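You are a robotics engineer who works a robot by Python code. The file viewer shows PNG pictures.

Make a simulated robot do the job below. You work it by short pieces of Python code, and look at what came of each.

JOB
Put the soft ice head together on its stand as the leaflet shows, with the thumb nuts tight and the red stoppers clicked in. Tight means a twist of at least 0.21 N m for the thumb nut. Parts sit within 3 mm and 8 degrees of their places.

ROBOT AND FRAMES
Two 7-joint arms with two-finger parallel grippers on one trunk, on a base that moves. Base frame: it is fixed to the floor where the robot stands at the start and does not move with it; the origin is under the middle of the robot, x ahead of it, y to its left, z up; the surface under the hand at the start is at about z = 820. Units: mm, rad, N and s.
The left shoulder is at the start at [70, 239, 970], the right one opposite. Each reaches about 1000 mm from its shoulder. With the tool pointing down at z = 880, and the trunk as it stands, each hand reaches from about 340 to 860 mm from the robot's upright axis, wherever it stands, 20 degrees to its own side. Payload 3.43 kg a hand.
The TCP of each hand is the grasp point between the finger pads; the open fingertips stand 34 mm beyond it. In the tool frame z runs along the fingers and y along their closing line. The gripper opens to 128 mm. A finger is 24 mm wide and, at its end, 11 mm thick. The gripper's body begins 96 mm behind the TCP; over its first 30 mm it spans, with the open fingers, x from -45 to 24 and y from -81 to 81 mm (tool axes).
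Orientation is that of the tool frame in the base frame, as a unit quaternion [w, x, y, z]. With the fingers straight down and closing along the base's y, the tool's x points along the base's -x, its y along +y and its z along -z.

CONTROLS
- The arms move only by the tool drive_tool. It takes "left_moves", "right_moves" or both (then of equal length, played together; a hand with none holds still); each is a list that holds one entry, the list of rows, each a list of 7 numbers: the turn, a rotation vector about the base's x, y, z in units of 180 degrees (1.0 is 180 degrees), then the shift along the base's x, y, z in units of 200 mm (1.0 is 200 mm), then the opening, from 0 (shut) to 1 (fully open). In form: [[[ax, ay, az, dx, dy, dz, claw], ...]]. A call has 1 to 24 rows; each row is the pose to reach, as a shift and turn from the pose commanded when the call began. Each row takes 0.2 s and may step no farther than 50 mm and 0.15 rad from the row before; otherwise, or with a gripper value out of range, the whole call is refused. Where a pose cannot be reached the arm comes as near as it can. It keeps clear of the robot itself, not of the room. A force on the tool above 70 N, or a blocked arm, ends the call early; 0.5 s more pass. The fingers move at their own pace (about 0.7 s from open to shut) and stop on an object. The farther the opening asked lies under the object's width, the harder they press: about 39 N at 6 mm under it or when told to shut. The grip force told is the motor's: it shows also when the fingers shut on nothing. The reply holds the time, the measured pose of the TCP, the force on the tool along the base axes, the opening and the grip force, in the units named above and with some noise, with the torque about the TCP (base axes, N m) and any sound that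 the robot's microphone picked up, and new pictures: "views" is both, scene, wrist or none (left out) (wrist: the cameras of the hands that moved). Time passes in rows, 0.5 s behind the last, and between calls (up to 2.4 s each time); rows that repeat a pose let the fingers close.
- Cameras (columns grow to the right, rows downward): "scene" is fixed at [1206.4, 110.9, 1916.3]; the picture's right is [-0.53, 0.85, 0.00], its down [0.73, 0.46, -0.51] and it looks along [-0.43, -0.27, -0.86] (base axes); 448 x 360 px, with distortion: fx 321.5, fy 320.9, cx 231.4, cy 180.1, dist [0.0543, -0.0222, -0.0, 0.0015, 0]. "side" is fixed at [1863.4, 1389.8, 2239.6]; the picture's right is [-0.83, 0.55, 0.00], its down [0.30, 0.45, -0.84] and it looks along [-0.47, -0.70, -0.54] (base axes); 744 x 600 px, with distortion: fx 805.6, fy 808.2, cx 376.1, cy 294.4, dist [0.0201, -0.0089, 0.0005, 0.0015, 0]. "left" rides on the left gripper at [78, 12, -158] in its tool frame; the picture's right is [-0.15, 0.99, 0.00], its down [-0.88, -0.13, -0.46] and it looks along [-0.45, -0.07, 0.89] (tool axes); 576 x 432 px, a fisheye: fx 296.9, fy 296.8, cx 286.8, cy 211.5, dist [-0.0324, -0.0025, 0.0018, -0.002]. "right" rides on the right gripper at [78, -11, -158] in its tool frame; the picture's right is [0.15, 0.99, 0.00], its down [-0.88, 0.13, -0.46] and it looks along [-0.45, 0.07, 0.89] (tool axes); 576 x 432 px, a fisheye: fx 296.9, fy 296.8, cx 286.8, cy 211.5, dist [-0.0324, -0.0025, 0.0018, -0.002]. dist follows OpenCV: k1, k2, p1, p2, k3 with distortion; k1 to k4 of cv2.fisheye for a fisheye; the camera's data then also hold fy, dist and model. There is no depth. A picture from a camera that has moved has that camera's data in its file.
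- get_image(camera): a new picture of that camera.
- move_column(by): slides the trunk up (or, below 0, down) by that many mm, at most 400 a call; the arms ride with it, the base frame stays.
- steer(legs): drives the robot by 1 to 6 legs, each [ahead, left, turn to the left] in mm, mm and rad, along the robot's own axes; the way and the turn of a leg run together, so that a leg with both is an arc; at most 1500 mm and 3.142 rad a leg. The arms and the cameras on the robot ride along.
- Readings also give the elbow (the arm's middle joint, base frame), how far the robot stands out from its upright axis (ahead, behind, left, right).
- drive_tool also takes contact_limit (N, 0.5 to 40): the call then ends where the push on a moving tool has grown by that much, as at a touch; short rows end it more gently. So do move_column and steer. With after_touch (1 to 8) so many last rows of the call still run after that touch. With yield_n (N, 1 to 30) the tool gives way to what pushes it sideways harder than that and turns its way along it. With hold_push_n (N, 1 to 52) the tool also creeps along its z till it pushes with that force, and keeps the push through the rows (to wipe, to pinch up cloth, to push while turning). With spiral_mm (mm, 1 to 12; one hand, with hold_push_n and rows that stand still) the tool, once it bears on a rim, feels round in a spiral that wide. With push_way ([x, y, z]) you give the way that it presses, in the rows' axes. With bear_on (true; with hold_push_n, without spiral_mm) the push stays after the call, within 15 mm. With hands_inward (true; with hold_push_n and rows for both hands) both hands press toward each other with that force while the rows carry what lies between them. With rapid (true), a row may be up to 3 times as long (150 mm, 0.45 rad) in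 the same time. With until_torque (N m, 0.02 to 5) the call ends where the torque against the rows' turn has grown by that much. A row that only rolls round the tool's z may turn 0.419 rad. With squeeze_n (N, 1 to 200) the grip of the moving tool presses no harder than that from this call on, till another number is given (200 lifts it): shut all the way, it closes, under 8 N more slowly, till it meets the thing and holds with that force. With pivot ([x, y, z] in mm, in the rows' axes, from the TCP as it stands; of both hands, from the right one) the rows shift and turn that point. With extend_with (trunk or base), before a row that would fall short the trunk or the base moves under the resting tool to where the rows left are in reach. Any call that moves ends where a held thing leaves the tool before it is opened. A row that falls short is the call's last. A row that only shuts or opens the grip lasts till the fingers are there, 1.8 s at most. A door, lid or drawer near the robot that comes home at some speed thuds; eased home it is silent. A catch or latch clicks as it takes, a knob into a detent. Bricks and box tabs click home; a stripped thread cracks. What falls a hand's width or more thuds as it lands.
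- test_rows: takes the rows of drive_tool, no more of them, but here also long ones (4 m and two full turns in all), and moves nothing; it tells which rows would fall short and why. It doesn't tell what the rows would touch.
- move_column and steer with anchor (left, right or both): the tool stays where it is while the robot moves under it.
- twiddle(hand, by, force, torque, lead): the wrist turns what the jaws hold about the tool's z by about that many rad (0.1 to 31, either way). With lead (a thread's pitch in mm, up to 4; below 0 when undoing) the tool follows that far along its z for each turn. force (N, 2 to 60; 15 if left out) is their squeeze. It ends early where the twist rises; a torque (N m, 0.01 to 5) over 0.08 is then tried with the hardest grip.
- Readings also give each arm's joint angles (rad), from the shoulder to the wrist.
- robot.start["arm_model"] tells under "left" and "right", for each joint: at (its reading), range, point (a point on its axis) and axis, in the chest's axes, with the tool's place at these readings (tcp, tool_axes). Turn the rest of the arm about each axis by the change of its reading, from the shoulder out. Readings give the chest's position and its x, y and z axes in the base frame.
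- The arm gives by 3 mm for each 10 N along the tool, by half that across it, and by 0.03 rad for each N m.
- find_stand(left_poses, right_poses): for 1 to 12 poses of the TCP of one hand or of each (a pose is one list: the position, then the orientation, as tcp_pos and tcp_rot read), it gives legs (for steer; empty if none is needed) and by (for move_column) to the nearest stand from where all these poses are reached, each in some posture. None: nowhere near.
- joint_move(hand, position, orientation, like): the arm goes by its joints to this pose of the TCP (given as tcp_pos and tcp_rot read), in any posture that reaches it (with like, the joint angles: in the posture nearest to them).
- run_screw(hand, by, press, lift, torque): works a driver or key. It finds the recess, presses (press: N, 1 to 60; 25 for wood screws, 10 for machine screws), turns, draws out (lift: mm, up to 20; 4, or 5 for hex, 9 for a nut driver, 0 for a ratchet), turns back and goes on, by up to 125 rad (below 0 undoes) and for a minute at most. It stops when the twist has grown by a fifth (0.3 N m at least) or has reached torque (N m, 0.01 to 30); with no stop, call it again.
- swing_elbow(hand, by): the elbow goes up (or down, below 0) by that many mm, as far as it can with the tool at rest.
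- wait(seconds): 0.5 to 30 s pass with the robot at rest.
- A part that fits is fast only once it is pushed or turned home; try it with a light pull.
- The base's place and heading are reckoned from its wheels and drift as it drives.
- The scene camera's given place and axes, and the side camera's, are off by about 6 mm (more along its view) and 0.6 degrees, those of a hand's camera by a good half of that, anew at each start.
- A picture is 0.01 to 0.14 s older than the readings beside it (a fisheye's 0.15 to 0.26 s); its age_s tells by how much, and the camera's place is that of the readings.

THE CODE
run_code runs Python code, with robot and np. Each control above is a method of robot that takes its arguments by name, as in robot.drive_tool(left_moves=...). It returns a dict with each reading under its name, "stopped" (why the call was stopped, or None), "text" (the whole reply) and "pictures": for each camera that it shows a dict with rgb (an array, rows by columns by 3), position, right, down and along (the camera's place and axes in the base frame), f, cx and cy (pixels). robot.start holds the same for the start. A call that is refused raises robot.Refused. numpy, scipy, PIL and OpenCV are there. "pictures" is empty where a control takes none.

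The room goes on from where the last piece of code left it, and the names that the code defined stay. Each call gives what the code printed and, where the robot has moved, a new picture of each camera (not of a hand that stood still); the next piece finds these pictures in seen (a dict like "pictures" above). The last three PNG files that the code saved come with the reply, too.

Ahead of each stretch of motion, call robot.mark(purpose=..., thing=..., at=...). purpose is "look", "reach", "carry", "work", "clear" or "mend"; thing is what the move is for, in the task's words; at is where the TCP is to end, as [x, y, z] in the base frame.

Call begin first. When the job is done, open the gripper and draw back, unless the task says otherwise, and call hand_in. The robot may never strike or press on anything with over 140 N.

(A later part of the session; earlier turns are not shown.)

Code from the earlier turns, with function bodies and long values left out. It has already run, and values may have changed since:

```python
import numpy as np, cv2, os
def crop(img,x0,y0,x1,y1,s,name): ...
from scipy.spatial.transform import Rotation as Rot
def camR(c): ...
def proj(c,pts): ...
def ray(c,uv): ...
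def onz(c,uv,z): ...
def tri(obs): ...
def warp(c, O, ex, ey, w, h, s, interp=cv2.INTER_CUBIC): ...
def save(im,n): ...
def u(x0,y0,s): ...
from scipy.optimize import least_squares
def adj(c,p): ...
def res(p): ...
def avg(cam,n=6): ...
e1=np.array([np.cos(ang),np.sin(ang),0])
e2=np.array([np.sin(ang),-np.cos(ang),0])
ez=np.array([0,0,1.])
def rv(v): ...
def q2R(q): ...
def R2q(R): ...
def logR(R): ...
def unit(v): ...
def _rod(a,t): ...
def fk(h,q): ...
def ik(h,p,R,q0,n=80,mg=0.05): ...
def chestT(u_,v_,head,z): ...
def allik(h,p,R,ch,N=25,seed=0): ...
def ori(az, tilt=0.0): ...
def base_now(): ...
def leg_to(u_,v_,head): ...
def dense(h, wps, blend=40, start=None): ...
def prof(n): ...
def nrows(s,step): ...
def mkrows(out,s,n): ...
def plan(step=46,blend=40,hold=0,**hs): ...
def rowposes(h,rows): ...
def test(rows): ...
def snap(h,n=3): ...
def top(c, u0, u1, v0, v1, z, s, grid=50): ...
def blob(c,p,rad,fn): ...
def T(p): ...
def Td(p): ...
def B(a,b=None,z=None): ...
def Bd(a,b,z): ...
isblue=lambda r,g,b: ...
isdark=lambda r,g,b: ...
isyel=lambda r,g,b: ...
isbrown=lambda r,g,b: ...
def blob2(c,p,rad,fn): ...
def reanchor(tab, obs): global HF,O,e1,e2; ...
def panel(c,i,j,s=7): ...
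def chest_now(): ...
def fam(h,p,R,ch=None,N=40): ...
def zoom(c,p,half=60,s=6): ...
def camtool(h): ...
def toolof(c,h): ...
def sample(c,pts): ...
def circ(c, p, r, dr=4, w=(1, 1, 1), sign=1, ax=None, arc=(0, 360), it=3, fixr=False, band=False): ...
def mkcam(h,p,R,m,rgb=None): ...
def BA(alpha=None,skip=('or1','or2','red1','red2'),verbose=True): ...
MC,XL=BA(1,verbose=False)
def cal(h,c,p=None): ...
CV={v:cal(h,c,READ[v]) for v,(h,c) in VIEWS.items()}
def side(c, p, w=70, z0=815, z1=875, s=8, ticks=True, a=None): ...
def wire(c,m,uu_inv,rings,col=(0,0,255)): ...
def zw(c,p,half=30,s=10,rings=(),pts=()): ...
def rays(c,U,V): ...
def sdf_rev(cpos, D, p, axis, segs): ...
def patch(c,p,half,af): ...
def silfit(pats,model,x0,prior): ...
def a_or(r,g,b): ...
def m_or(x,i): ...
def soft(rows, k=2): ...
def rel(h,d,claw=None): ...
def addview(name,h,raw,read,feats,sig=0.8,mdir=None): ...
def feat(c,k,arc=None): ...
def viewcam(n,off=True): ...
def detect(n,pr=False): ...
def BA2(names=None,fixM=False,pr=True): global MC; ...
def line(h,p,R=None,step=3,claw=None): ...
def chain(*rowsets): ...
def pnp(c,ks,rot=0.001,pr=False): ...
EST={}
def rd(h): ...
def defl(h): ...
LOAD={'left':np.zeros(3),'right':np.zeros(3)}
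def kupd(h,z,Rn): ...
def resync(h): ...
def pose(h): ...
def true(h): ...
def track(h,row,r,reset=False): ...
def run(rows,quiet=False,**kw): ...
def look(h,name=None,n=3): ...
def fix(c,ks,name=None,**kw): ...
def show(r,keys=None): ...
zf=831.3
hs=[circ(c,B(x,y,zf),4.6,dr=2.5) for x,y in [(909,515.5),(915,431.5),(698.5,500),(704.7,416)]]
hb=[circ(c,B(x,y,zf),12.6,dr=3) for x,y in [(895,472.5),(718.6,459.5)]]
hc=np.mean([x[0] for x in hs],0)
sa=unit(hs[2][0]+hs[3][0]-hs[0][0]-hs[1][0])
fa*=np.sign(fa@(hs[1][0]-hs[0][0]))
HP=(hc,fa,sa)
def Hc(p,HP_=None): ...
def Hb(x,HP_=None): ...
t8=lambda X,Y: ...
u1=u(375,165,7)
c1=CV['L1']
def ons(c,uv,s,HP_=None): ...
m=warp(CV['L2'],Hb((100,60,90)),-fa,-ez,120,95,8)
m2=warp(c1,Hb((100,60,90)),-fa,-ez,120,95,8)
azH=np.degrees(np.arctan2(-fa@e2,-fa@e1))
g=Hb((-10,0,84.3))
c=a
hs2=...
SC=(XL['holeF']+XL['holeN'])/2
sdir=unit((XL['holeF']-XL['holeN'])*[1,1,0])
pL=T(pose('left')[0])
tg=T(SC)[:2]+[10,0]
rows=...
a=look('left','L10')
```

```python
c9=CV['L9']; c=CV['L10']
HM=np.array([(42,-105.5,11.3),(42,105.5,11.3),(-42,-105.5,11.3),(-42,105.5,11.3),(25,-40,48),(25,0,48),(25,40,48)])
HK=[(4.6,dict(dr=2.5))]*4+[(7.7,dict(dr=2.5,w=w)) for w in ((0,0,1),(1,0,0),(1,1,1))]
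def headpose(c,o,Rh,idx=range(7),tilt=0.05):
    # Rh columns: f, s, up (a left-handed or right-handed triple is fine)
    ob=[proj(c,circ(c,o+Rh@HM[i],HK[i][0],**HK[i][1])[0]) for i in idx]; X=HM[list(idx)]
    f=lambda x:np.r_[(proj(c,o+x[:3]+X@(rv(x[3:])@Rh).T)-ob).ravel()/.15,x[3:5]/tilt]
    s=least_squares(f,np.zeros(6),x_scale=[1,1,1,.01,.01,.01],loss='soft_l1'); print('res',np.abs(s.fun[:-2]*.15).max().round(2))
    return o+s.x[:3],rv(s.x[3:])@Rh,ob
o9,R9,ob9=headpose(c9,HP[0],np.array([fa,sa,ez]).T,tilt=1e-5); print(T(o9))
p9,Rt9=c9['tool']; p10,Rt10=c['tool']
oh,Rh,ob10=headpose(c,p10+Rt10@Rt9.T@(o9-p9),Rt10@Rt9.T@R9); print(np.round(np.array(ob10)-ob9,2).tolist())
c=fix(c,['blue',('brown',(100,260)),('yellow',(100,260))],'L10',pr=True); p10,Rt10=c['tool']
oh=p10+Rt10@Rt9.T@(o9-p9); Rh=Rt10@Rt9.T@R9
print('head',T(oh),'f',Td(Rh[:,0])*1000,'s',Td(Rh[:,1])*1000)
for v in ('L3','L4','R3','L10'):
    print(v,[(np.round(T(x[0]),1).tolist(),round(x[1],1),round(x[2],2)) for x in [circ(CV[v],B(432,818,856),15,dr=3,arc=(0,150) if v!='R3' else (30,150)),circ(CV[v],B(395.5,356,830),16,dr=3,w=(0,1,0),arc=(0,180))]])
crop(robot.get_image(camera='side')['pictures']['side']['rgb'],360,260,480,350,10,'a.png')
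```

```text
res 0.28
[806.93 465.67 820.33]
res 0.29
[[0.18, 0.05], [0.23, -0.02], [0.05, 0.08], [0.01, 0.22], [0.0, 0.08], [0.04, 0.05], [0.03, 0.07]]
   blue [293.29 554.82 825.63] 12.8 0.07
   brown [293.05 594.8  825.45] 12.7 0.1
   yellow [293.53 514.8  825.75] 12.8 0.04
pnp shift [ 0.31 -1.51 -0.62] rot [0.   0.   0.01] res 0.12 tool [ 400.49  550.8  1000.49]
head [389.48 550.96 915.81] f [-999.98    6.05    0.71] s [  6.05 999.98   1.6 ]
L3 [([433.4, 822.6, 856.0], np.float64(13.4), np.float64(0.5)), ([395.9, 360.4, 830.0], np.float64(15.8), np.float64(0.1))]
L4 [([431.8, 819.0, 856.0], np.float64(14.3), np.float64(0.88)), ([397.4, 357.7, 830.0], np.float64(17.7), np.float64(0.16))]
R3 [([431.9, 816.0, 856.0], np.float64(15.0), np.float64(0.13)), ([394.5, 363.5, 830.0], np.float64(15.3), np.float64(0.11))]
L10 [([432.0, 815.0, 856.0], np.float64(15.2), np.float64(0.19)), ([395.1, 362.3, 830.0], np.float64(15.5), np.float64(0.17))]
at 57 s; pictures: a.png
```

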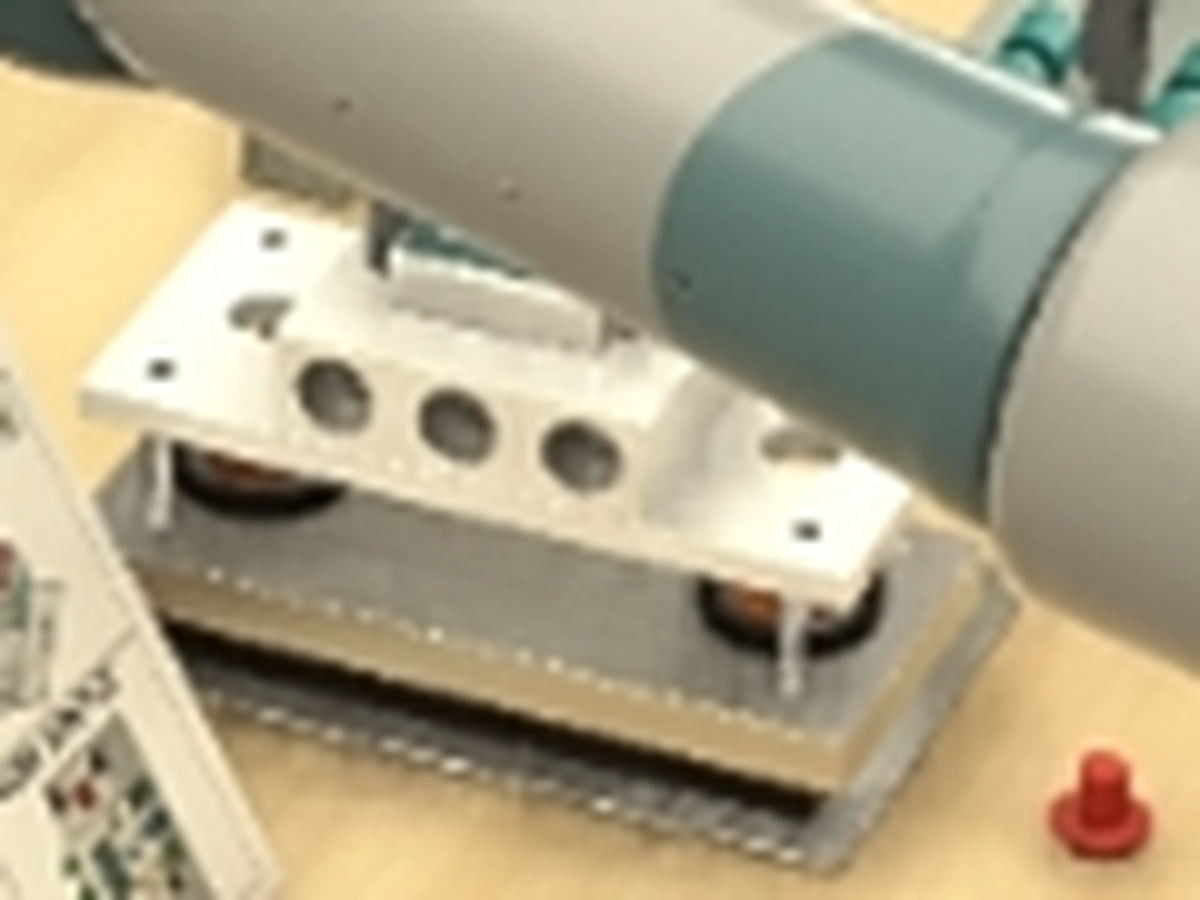

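```python
fdir=np.cross(sdir,ez); fdir*=-np.sign(fdir@e1)
Rgoal=np.array([fdir,sdir,ez]).T; dR=Rot.from_matrix(Rgoal@np.linalg.inv(Rh)).as_rotvec(); print(np.degrees(Td(dR)))
newtool=np.r_[SC[:2],913]+rv(dR)@(p10-oh); d0=newtool-p10; print(Td(d0))
rows=[[*map(float,dR/np.pi),*map(float,(d0-k*ez)/200),0.] for k in [0,2,4,6,8,10,13,17,21,25,28,31,33,35,37,39,41]]
r=run({'left':rows},contact_limit=14)
```

```text
[ 0.09  0.04 -0.4 ]
[-0.86  2.49 -2.81]
t 59.4 stopped: stopped in row 8 (left hand): the force on the tool changed by as much as was asked; the commanded pose now lies on the row's line, as far along as the tool got
left: T=[398.8 556.4 992.5] F=[ 0.3  0.7 -8.1] M=[0.2  0.03 0.04] w=69.8 g=39.3 q=[1.623, -0.211, -1.731, 1.386, -1.492, 1.408, 0.007] el=[ 737.  526. 1282.]
["stopped in row 8 (left hand): the force on the tool changed by as much as was asked; the commanded pose now lies on the row's line, as far along as the tool got"]
  est {'left': [398.8, 556.4, 992.5]}
at 59 s; pictures: scene, left, side
```

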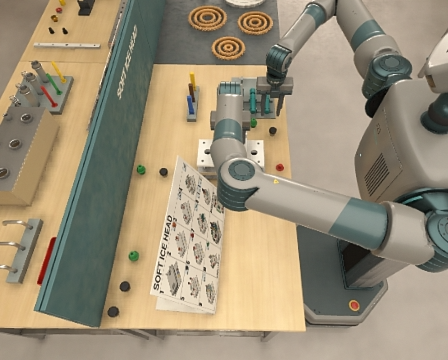

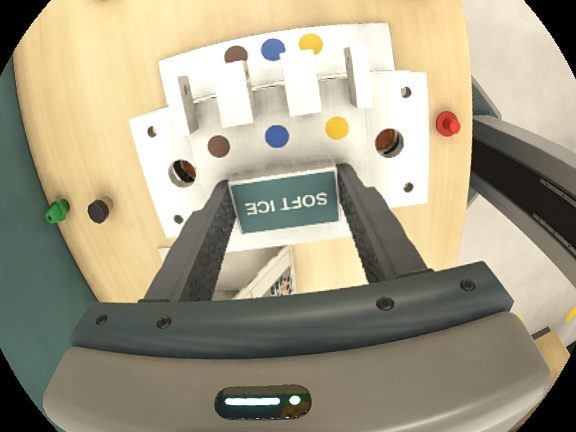

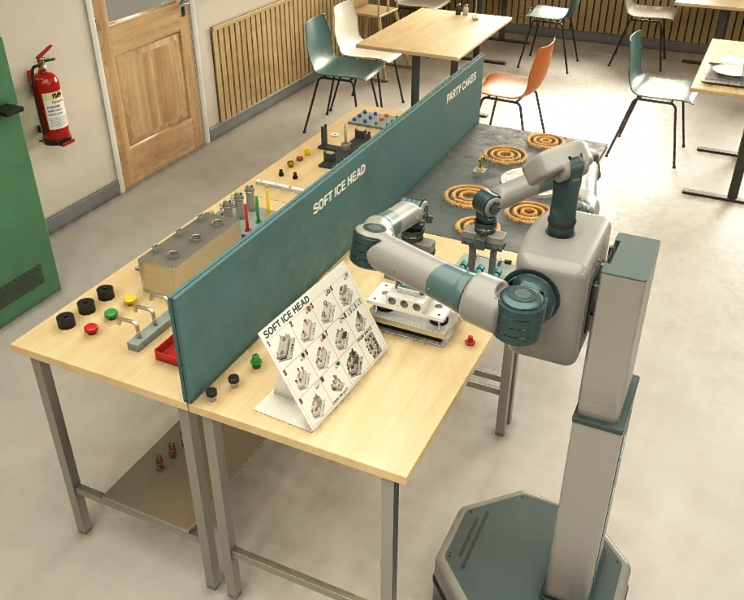

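```python
LOAD['left']=np.array([0,0,-9.7]); resync('left')
def headnow(name):
    c=look('left'); c=fix(c,[('blue',(100,260)),('brown',(120,250)),('yellow',(100,260))],name,pr=True); p,Rt=c['tool']
    oh,Rh,ob=headpose(c,p+Rt@Rt9.T@(o9-p9),Rt@Rt9.T@R9); print(np.round(np.array(ob)-ob9,2).tolist())
    oh=p+Rt@Rt9.T@(o9-p9); Rh=Rt@Rt9.T@R9
    print('head',T(oh),'f',Td(Rh[:,0])*1000,'s',Td(Rh[:,1])*1000); return c,oh,Rh
c,oh,Rh=headnow('L11')
crop(avg('side')['rgb'],360,260,480,350,10,'a.png')
save(np.hstack([zw(c,oh+Rh@HM[i],12,14) for i in range(4)]),'b.png')
```

```text
blue [294.14 553.66 825.63] 12.7 0.08
   brown [294.14 593.89 825.45] 12.7 0.1
   yellow [294.27 513.59 825.75] 12.7 0.05
pnp shift [-0.67 -0.38 -1.62] rot [ 0.  0. -0.] res 0.05 tool [398.33 556.07 991.92]
res 0.23
[[0.13, 0.48], [0.25, 0.03], [0.01, 0.41], [-0.03, 0.23], [0.03, 0.12], [0.13, 0.11], [0.09, 0.01]]
head [387.07 556.08 907.28] f [-999.99   -3.32    3.72] s [ -3.32 999.99   1.16]
at 59 s; pictures: a.png, b.png
```

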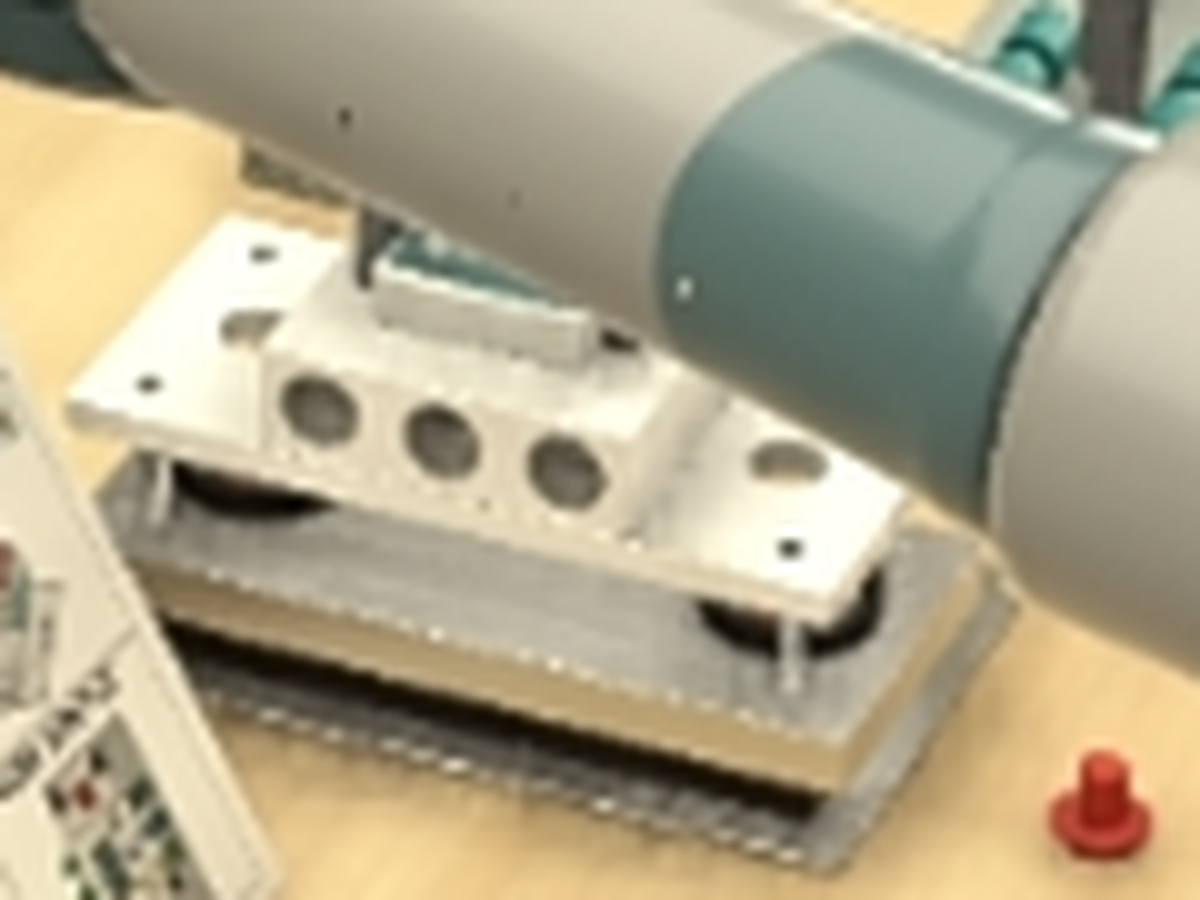

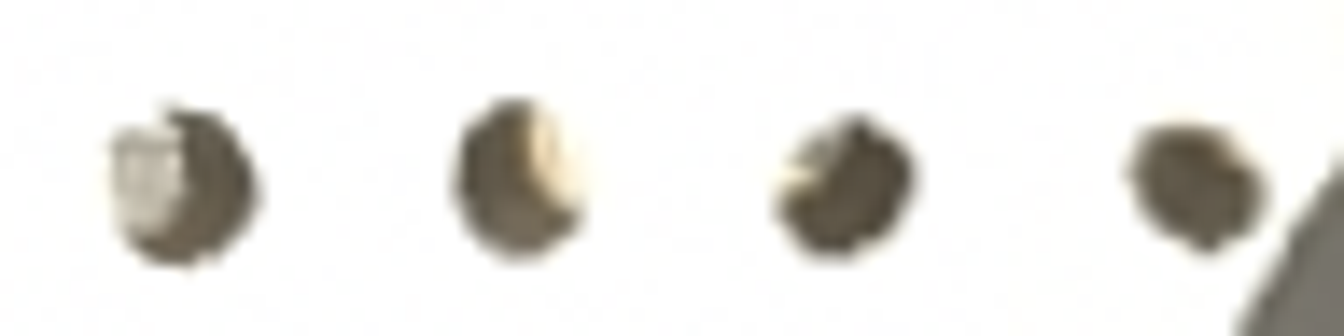

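```python
sg=np.sign(dR[2]); dR2=np.array([0,0,-sg*0.003])
rows=[[*map(float,dR2/np.pi),*map(float,(Bd(1.5,-2.7,0)-k*ez)/200),0.] for k in [-0.7,0.7,2,4,6,9,13,17,21,24,27,29,31,33,35]]
r=run({'left':rows},contact_limit=14)
```

```text
t 63.3 stopped: stopped in row 15 (left hand): the force on the tool changed by as much as was asked; the commanded pose now lies on the row's line, as far along as the tool got
left: T=[398.2 552.7 963. ] F=[-0.3  0.1 -7.2] M=[0.21 0.1  0.05] w=69.8 g=39.2 q=[1.581, -0.213, -1.766, 1.389, -1.527, 1.375, 0.017] el=[ 735.  528. 1265.]
["stopped in row 15 (left hand): the force on the tool changed by as much as was asked; the commanded pose now lies on the row's line, as far along as the tool got"]
  est {'left': [398.2, 552.7, 963.0]}
at 63 s; pictures: scene, left, side
```

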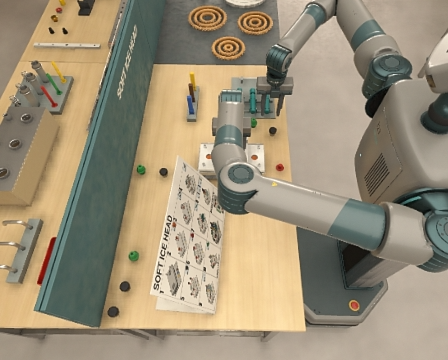

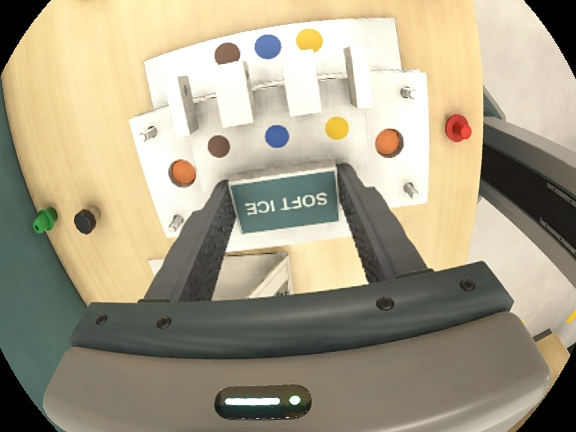

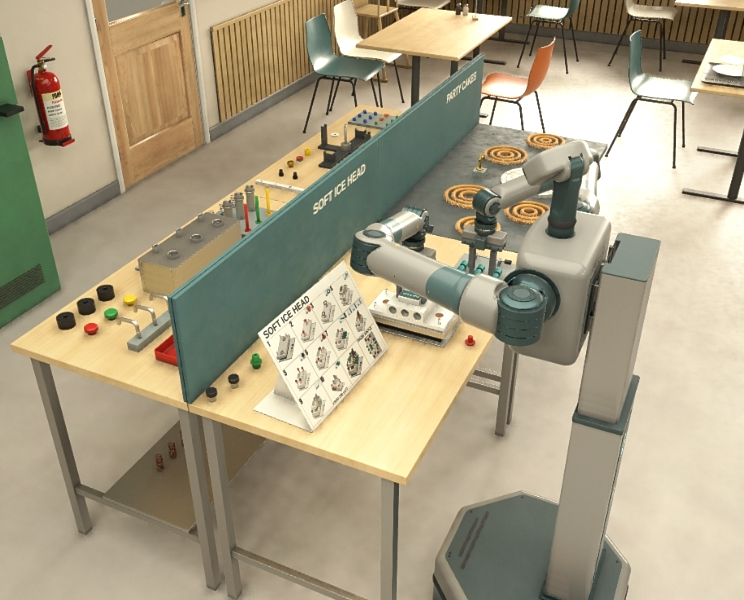

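```python
robot.mark(purpose='work',thing='head',at=B(398.5,553,962).tolist())
r=run({'left':[rel('left',(0,0,-3)),rel('left',(0,0,-5.5)),rel('left',(0,0,-5.5))]})
c=look('left'); c=fix(c,['blue',('brown',(100,260)),'yellow'],'L12',pr=True); p,Rt=c['tool']
oh=p+Rt@Rt9.T@(o9-p9); Rh=Rt@Rt9.T@R9
oh,Rh,ob=headpose(c,oh,Rh,idx=[4,5,6],tilt=1e-5); print('head',T(oh),'f',Td(Rh[:,0])*1000,'s',Td(Rh[:,1])*1000)
crop(avg('side')['rgb'],360,270,480,360,10,'a.png')
```

```text
t 64.0 stopped: None
left: T=[398.1 552.8 963. ] F=[-0.3  0.5  5.1] M=[ 0.24  0.2  -0.14] w=69.8 g=39.1 q=[1.58, -0.215, -1.766, 1.382, -1.527, 1.375, 0.012] el=[ 733.  524. 1266.]
  est {'left': [398.2, 552.8, 961.7]}
   blue [292.54 553.36 825.63] 12.7 0.09
   brown [292.32 593.31 825.45] 12.6 0.1
   yellow [292.54 513.48 825.75] 12.7 0.08
pnp shift [ 1.19 -0.12  0.05] rot [0. 0. 0.] res 0.07 tool [399.72 552.81 961.98]
res 0.05
head [388.36 552.84 877.89] f [-999.98   -5.33    4.34] s [ -5.32 999.98   1.78]
at 64 s; pictures: scene, side, a.png
```

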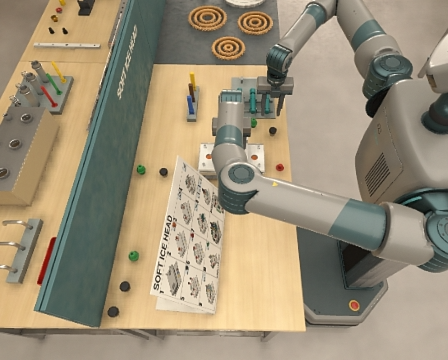

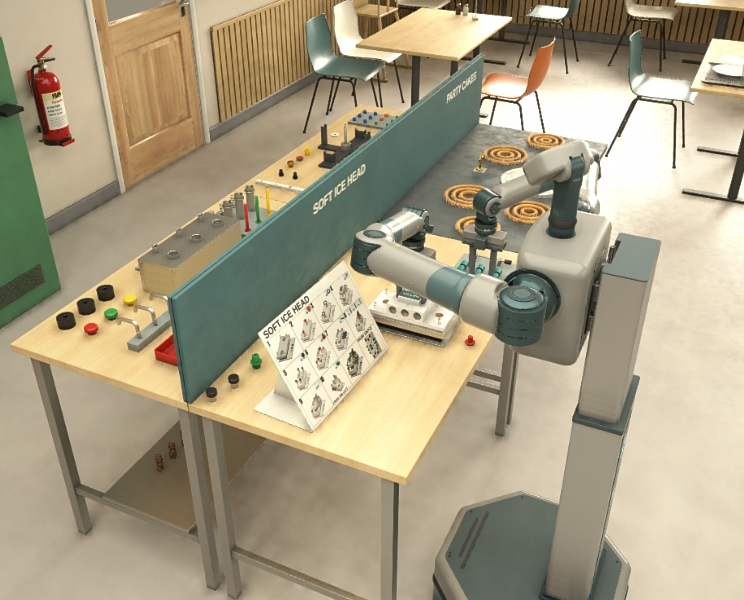

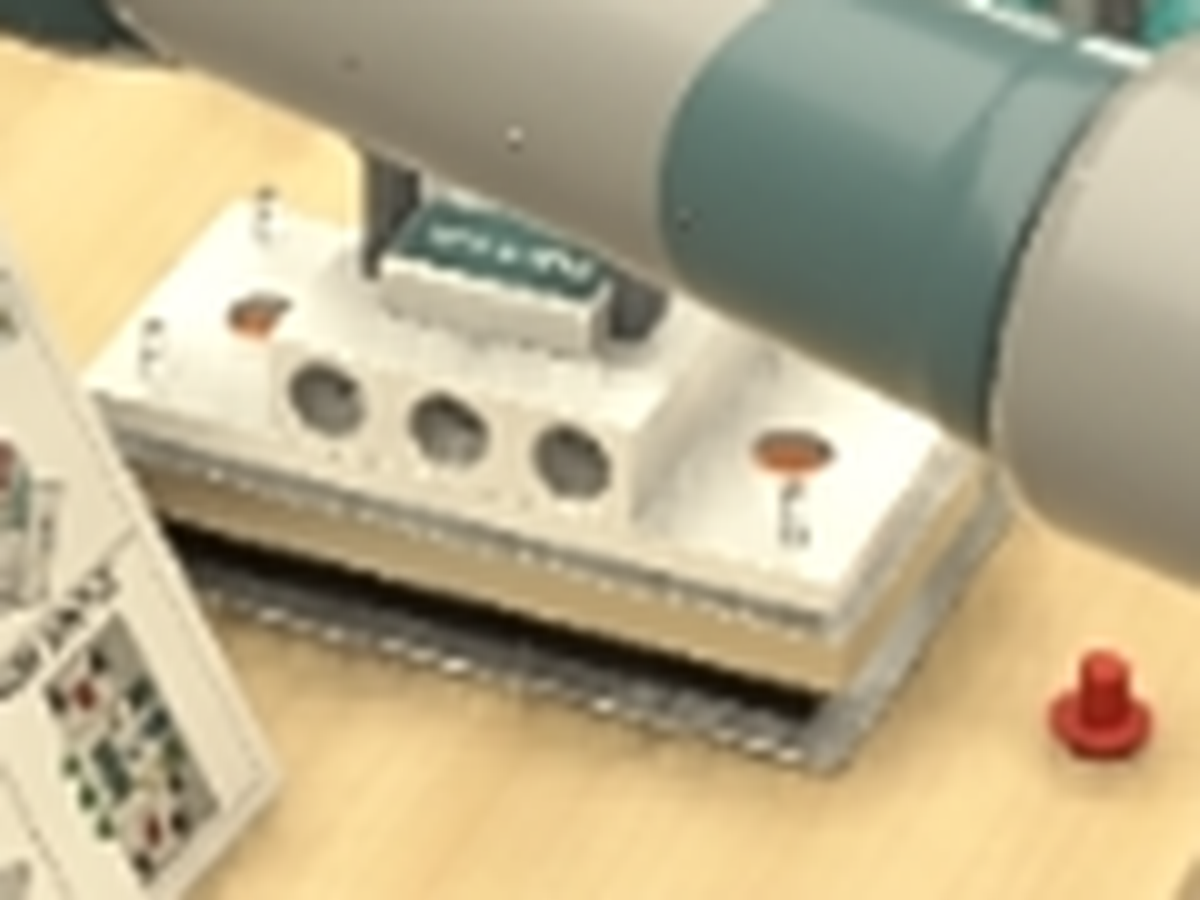

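```python
HS=(np.r_[oh[:2],877.7],unit(Rh[:,0]*[1,1,0]),unit(Rh[:,1]*[1,1,0]))
n1=B(221,378,820); n2=B(432,817,820)
def nutr(p,h=(0,20,36)): return [(p,10),(p+h[1]*ez,15),(p+h[2]*ez,15)]
for v in ('R8','R3','L3'):
    for z in (854,858):
        x=circ(CV[v],n1*[1,1,0]+z*ez,15,dr=3,arc={'R8':(-90,90),'R3':(200,340),'L3':(100,260)}[v]); print(v,z,T(x[0]),round(x[1],1))
for v in ('R2','R3','R7'):
    for z in (854,858):
        x=circ(CV[v],n2*[1,1,0]+z*ez,15,dr=3,arc={'R2':(-10,150),'R3':(10,150),'R7':(10,150)}[v]); print(v,z,T(x[0]),round(x[1],1))
save(np.vstack([np.hstack([zw(CV[v],n1+20*ez,28,8,rings=nutr(n1)) for v in ('R8','R7','L7')]),np.hstack([zw(CV[v],n2+20*ez,28,8,rings=nutr(n2)) for v in ('R2','R7','L7')])]),'a.png')
```

```text
R8 854 [219.88 380.63 854.  ] 15.2
R8 858 [218.39 381.1  858.  ] 15.0
R3 854 [221.71 382.09 854.  ] 14.7
R3 858 [221.75 388.92 858.  ] 24.6
L3 854 [222.52 382.3  854.  ] 15.0
L3 858 [225.86 381.91 858.  ] 15.6
R2 854 [433.39 818.58 854.  ] 15.0
R2 858 [431.87 816.92 858.  ] 14.7
R3 854 [432.74 817.23 854.  ] 15.1
R3 858 [430.98 814.84 858.  ] 14.9
R7 854 [432.57 818.79 854.  ] 14.9
R7 858 [430.22 815.55 858.  ] 14.5
at 64 s; pictures: a.png
```

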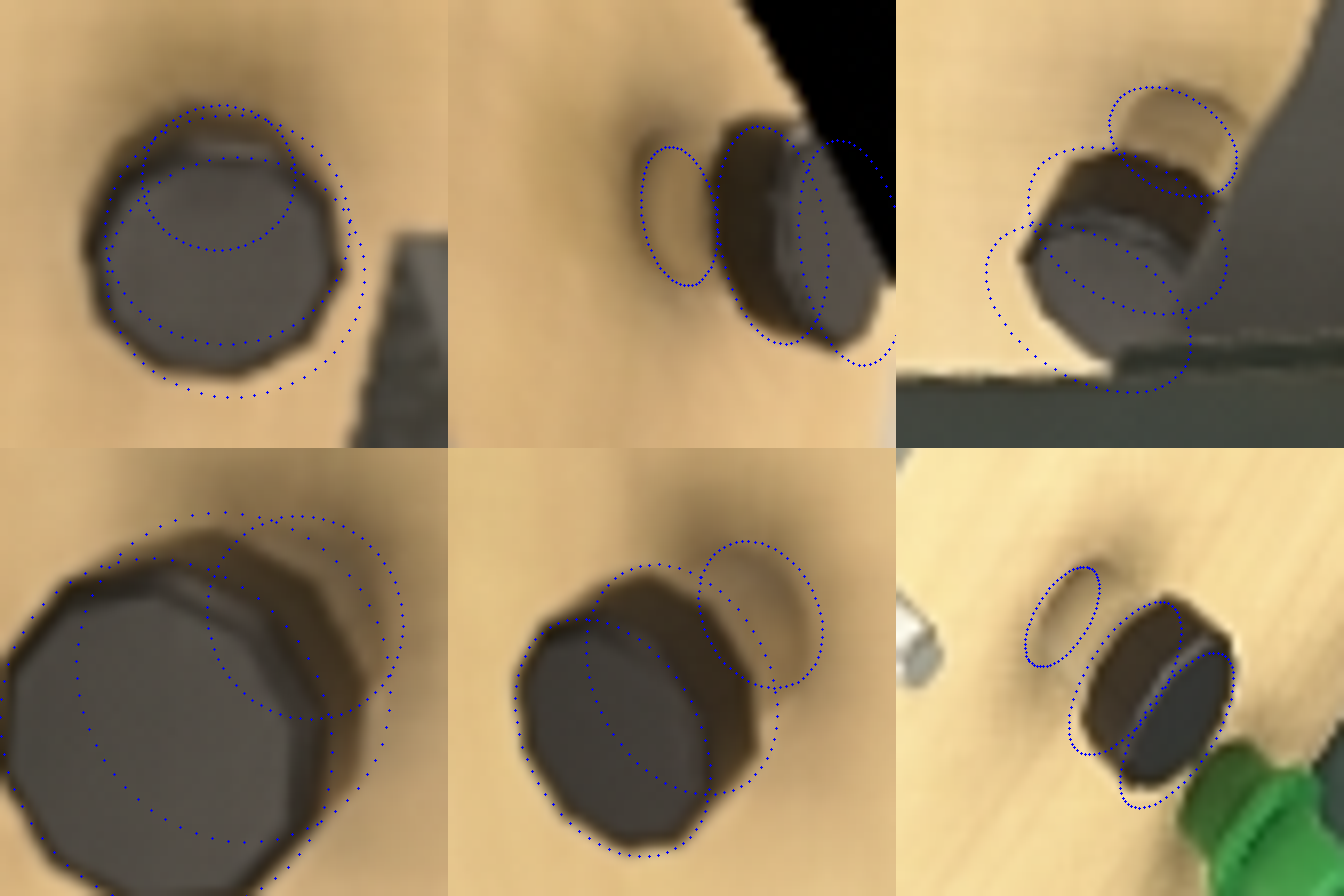

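```python
robot.mark(purpose='clear',thing='head',at=B(590,450,1010).tolist())
run({'left':[rel('left',(0,0,4),86)]},quiet=True); LOAD['left']=np.zeros(3); resync('left')
def track(h,row,r,reset=False):
    if reset: return resync(h)
    e=EST[h]; d=200*np.array(row[3:6]); Rr=rv(np.pi*np.array(row[:3])); p,R=rd(h); df=defl(h); z=p-df
    if r['stopped']: return resync(h)
    e['p']=e['p']+d; e['R']=Rr@e['R']; e['cam']=False
    e['P']+=0.1+(0.002*np.linalg.norm(d))**2+(0.7*np.pi*np.linalg.norm(row[:3]))**2
    if np.linalg.norm(z-e['p'])>4.5: e['P']+=9
    kupd(h,z,1.5+(0.3*np.linalg.norm(df))**2)
    if np.linalg.norm(df)<1.5 or np.linalg.norm(logR(R@e['R'].T))>0.06: e['R']=rv(0.5*logR(R@e['R'].T))@e['R']
def look(h,name=None,n=3):
    c=snap(h,n); p,R=toolof(c,h)
    Rm=rv(0.5*logR(rd(h)[1]@R.T))@R
    pm=0.38*rd(h)[0]+0.32*p+0.3*true(h)
    cc=mkcam(h,pm,Rm,MC[h],c['rgb']); cc['raw']=c
    if not EST[h]['cam']: kupd(h,p-defl(h),2+(0.3*np.linalg.norm(defl(h)))**2); EST[h]['cam']=True
    if name: CV[name]=cc
    return cc
def fix(c,ks,name=None,**kw):
    cc=pnp(c,ks,**kw); h=c['hand']; kupd(h,cc['tool'][0]-defl(h),0.8)
    if name: CV[name]=cc
    return cc
robot.mark(purpose='reach',thing='thumb nut',at=B(221,381.5,872).tolist())
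pL=T(pose('left')[0])
rows=soft(plan(blend=[35,30],left=[(B(pL[0],pL[1],1030),None),(B(480,500,1030),ori(40)),(B(590,450,1010),ori(90),48)],right=[(B(221,381.5,935),None),(B(221,381.5,900),None),(B(221,381.5,872),ori(0),46)]),2); test(rows)
r=run(rows)
b=look('right','R9'); a=look('left','L13'); p,R=b['tool']
x=circ(b,B(221,381.5,853.5),14.7,dr=3); print(T(x[0]),x[1:],R.T@(x[0]-p))
save(zw(b,B(221,381.5,853.5),45,8,rings=[(x[0],14.7)]),'a.png')
```

```text
15 rows; every row is in reach
t 68.4 stopped: None
left: T=[ 592.2  448.4 1011.4] F=[-0.7  0.2 -0.3] M=[ 0.    0.01 -0.04] w=49.0 g=0.0 q=[1.646, 0.216, -1.707, 2.164, -1.576, 1.424, -1.201] el=[ 916.  538. 1296.]
right: T=[221.3 380.8 871.3] F=[-0.1 -0.3  0.2] M=[ 0.02 -0.01 -0.04] w=47.0 g=0.1 q=[1.244, 1.412, -1.808, 2.412, 1.094, -1.251, -0.482] el=[ -38.  207. 1230.]
  est {'left': [591.3, 449.0, 1010.8], 'right': [221.1, 381.3, 871.8]}
[220.34 382.33 853.5 ] (np.float64(15.355502018475757), np.float64(0.175343347888953)) [ 0.65 -1.31 18.16]
at 68 s; pictures: scene, right, left, side, a.png
```

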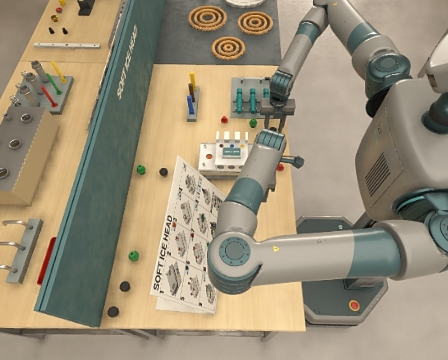

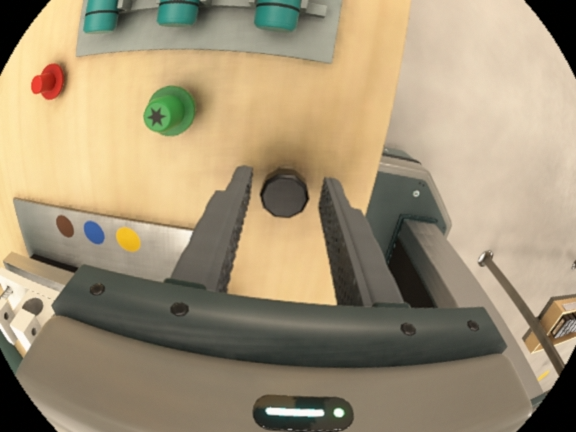

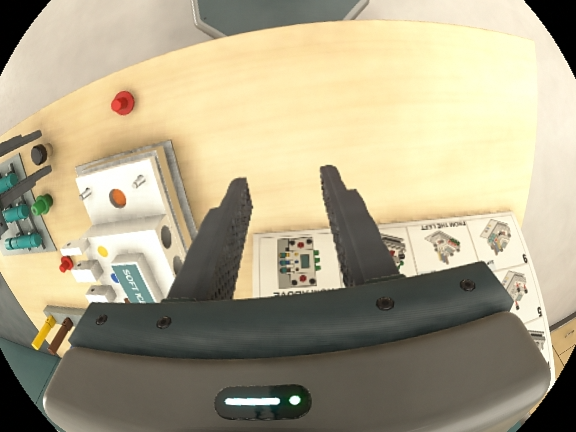

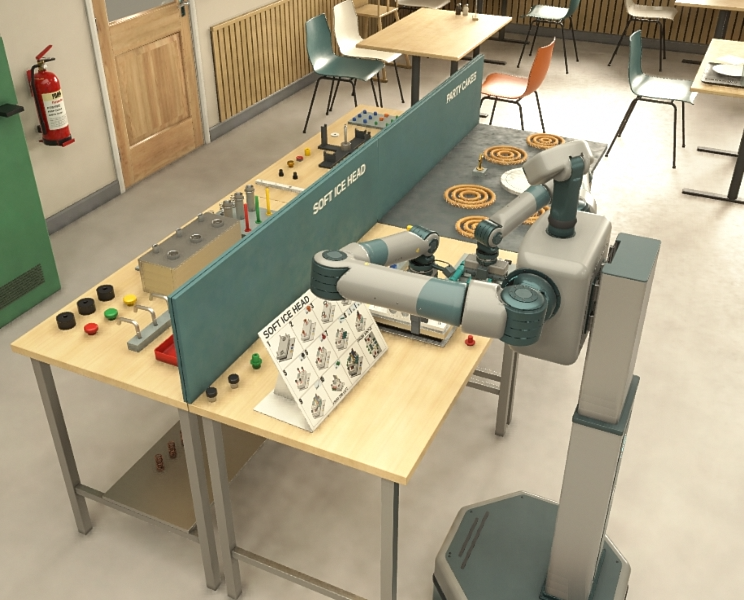

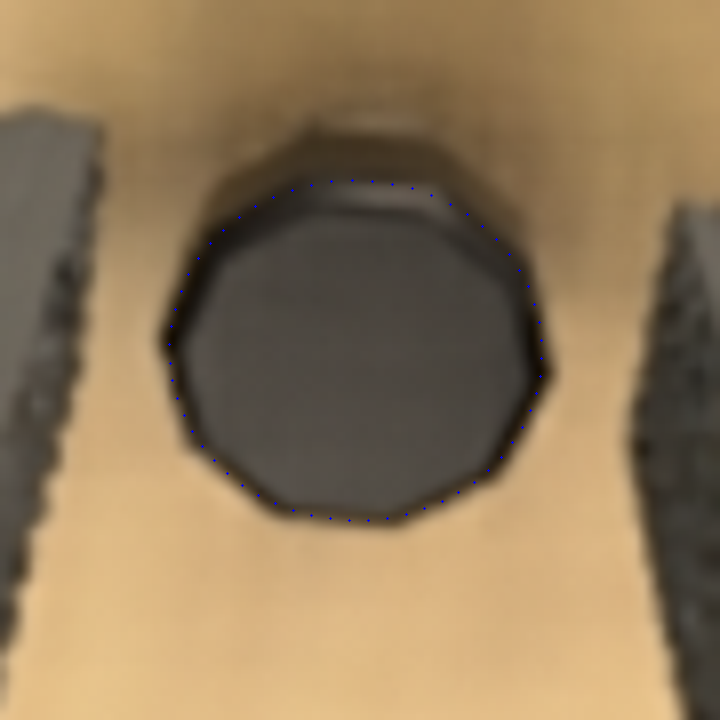

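```python
STUD={k:np.r_[SC[:2],907.5]+f*fdir+s*sdir for k,(f,s) in {'fn':(42,-105.3),'ff':(42,105.3),'rn':(-42,-105.3),'rf':(-42,105.3)}.items()}
print({k:T(v) for k,v in STUD.items()})
rows=plan(right=[(pose('right')[0]+Bd(0,1,0),ori(15),38)]); rows['right']+=[rows['right'][-1][:6]+[0.]]
r=run(rows,squeeze_n=200)
robot.mark(purpose='carry',thing='thumb nut',at=(STUD['fn']+45*ez).tolist())
pR=T(pose('right')[0]); st=T(STUD['fn'])
rows=plan(hold=1,step=40,blend=45,right=[(B(pR[0],pR[1],1000),None),(B(st[0],st[1],1000),ori(15))]); test(rows)
r=run(rows)
b=look('right','R10'); p,R=b['tool']
save(zw(b,STUD['fn']+15*ez,50,8,pts=[STUD['fn'],STUD['fn']-18*ez],rings=[(p+R@[0,0,18],14,(R[:,0],R[:,1]))]),'a.png')
```

```text
{'fn': array([346.78, 447.89, 907.5 ]), 'ff': array([346.59, 658.49, 907.5 ]), 'rn': array([430.78, 447.97, 907.5 ]), 'rf': array([430.59, 658.57, 907.5 ])}
t 70.2 stopped: None
right: T=[221.2 381.7 871. ] F=[-1.   0.1 -0.4] M=[-0.    0.02  0.  ] w=30.4 g=39.2 q=[1.222, 1.415, -1.78, 2.409, 1.1, -1.25, -0.227] el=[ -40.  201. 1230.]
  est {'right': [221.1, 382.1, 871.7]}
9 rows; every row is in reach
t 72.5 stopped: None
right: T=[ 343.8  450.2 1001.9] F=[-0.6 -0.  -1.1] M=[-0.01 -0.02  0.01] w=30.4 g=39.8 q=[1.508, 1.051, -1.59, 2.438, 1.491, -1.548, 0.077] el=[  20.  353. 1249.]
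  est {'right': [345.9, 448.5, 1000.5]}
at 73 s; pictures: scene, right, side, a.png
```

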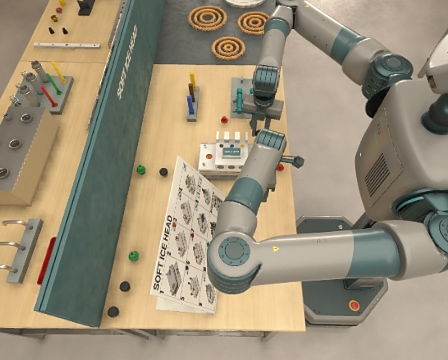

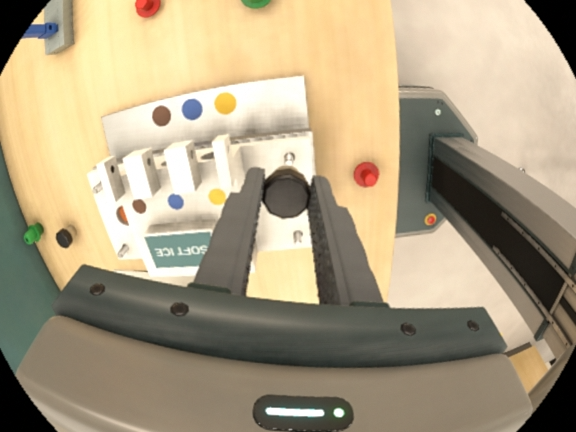

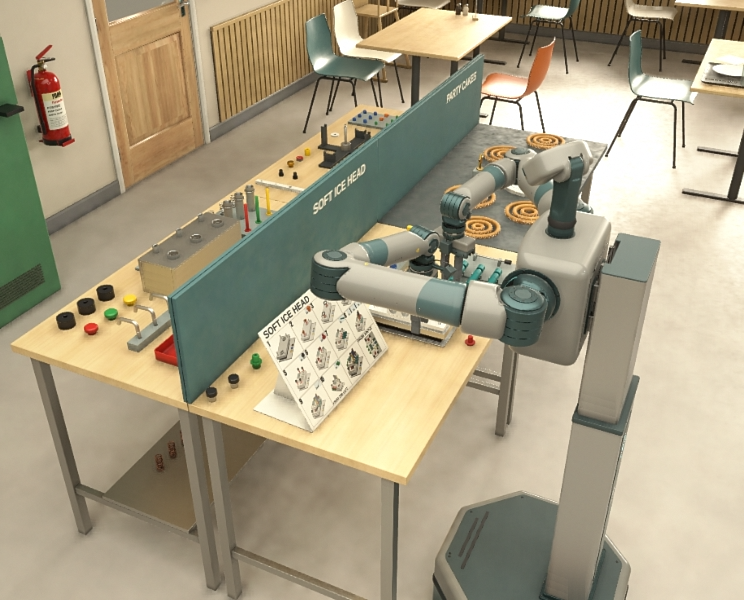

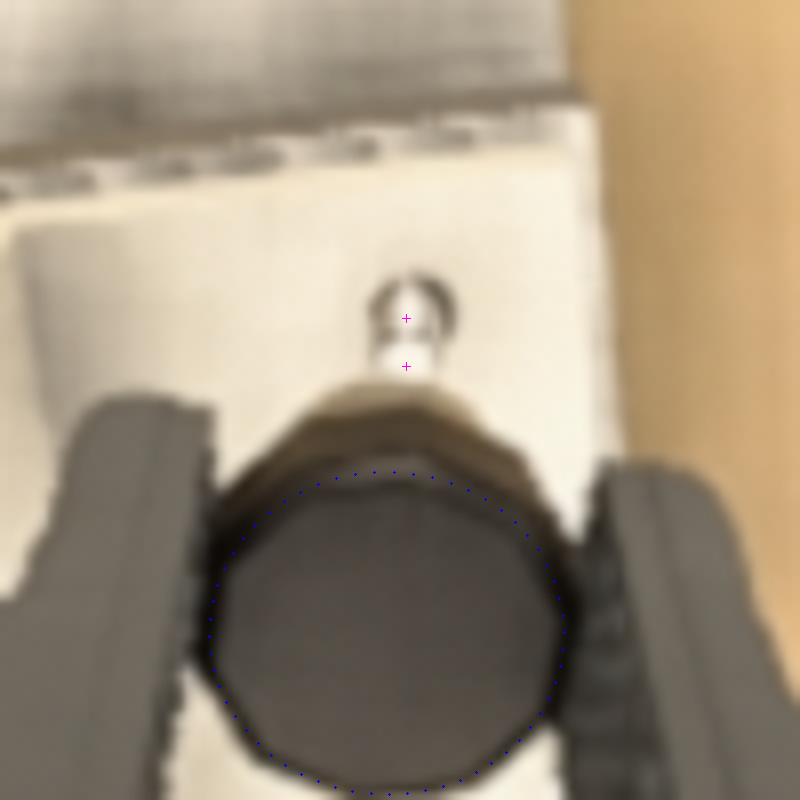

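```python
b=fix(b,['blue','brown','yellow'],'R10',pr=True); print(T(pose('right')[0]))
tn=STUD['fn']*[1,1,0]-ori(15)@[-0.5,0.2,0]
r=run(soft(plan(step=20,right=[(tn+964*ez,ori(15))]),2))
b=fix(look('right'),['blue','brown','yellow'],'R11'); err=(tn-b['tool'][0])*[1,1,0]; print(Td(err))
save(np.hstack([zw(b,STUD['fn'],50,6,pts=[STUD['fn'],STUD['fn']-18*ez]),zw(look('left'),STUD['fn'],25,12,pts=[STUD['fn']])]),'a.png')
```

```text
blue [293.08 552.2  825.63] 12.6 0.06
   brown [293.07 592.08 825.45] 12.5 0.09
   yellow [293.16 512.38 825.75] 12.6 0.07
pnp shift [0.52 0.87 0.52] rot [-0.  0. -0.] res 0.05 tool [ 345.03  450.54 1002.09]
[ 345.43  449.34 1001.21]
t 73.8 stopped: None
right: T=[347.5 446.2 965.1] F=[ 0.1 -0.4  0. ] M=[-0.01  0.02  0.07] w=30.4 g=39.3 q=[1.447, 1.038, -1.653, 2.435, 1.381, -1.497, 0.094] el=[  24.  352. 1237.]
  est {'right': [346.5, 447.6, 964.2]}
pnp shift [ 1.61 -0.1   0.68] rot [ 0.    0.   -0.01] res 0.08 tool [348.7  446.93 965.19]
[-2.45  1.03 -0.  ]
at 74 s; pictures: scene, right, side, a.png
```

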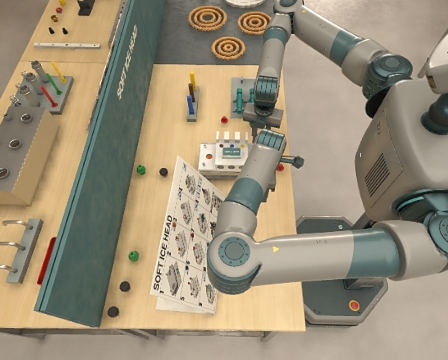

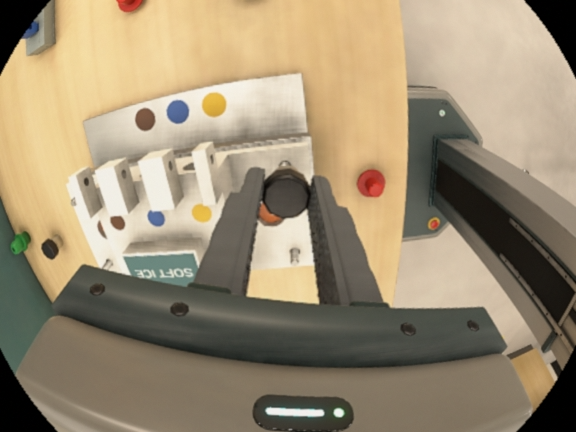

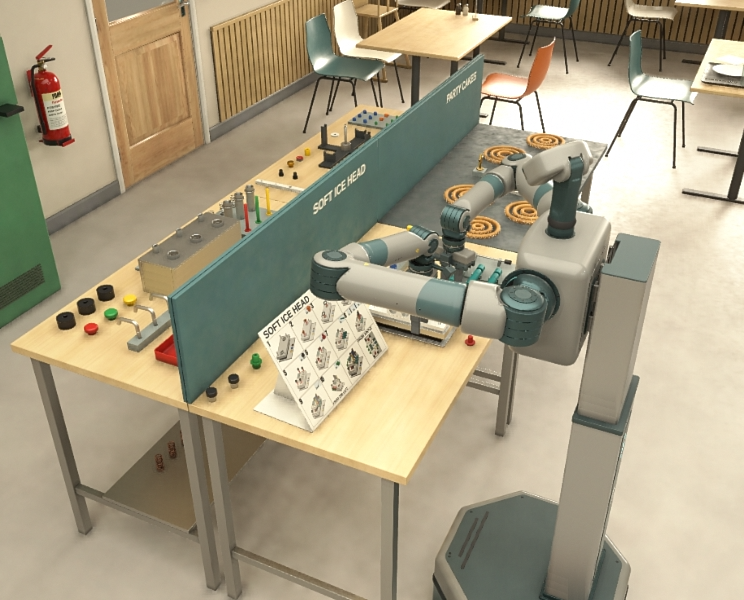

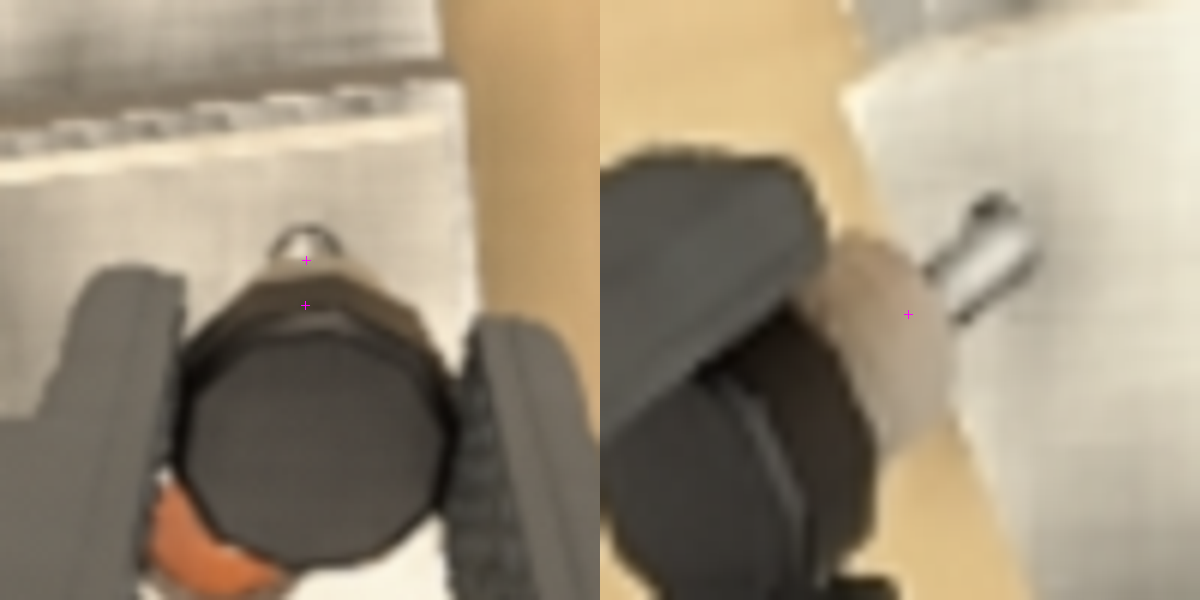

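```python
r=run({'right':[rel('right',(-2.2,1.0,-k)) for k in (1.5,3.5,5.5,7.5,9.5,11.5,13.5,15.5,17.5,19.5,21.5)]},contact_limit=5)
b=fix(look('right'),['blue','brown','yellow'],'R12'); print(Td((tn-b['tool'][0])*[1,1,0]))
save(np.hstack([zw(b,STUD['fn'],50,6,pts=[STUD['fn'],STUD['fn']-18*ez]),zw(look('left'),STUD['fn'],25,12,pts=[STUD['fn']])]),'a.png')
```

```text
t 76.5 stopped: stopped in row 11 (right hand): the force on the tool changed by as much as was asked; the commanded pose now lies on the row's line, as far along as the tool got
right: T=[345.9 447.6 944.5] F=[2.3 2.1 0.8] M=[-0.11  0.08 -0.02] w=30.4 g=38.9 q=[1.403, 1.044, -1.67, 2.421, 1.323, -1.471, 0.082] el=[  25.  353. 1219.]
["stopped in row 11 (right hand): the force on the tool changed by as much as was asked; the commanded pose now lies on the row's line, as far along as the tool got"]
  est {'right': [345.9, 447.6, 944.5]}
pnp shift [ 0.75  0.75 -0.33] rot [ 0.  0. -0.] res 0.04 tool [346.7  448.54 944.19]
[-0.46 -0.58 -0.  ]
at 77 s; pictures: scene, right, side, a.png
```

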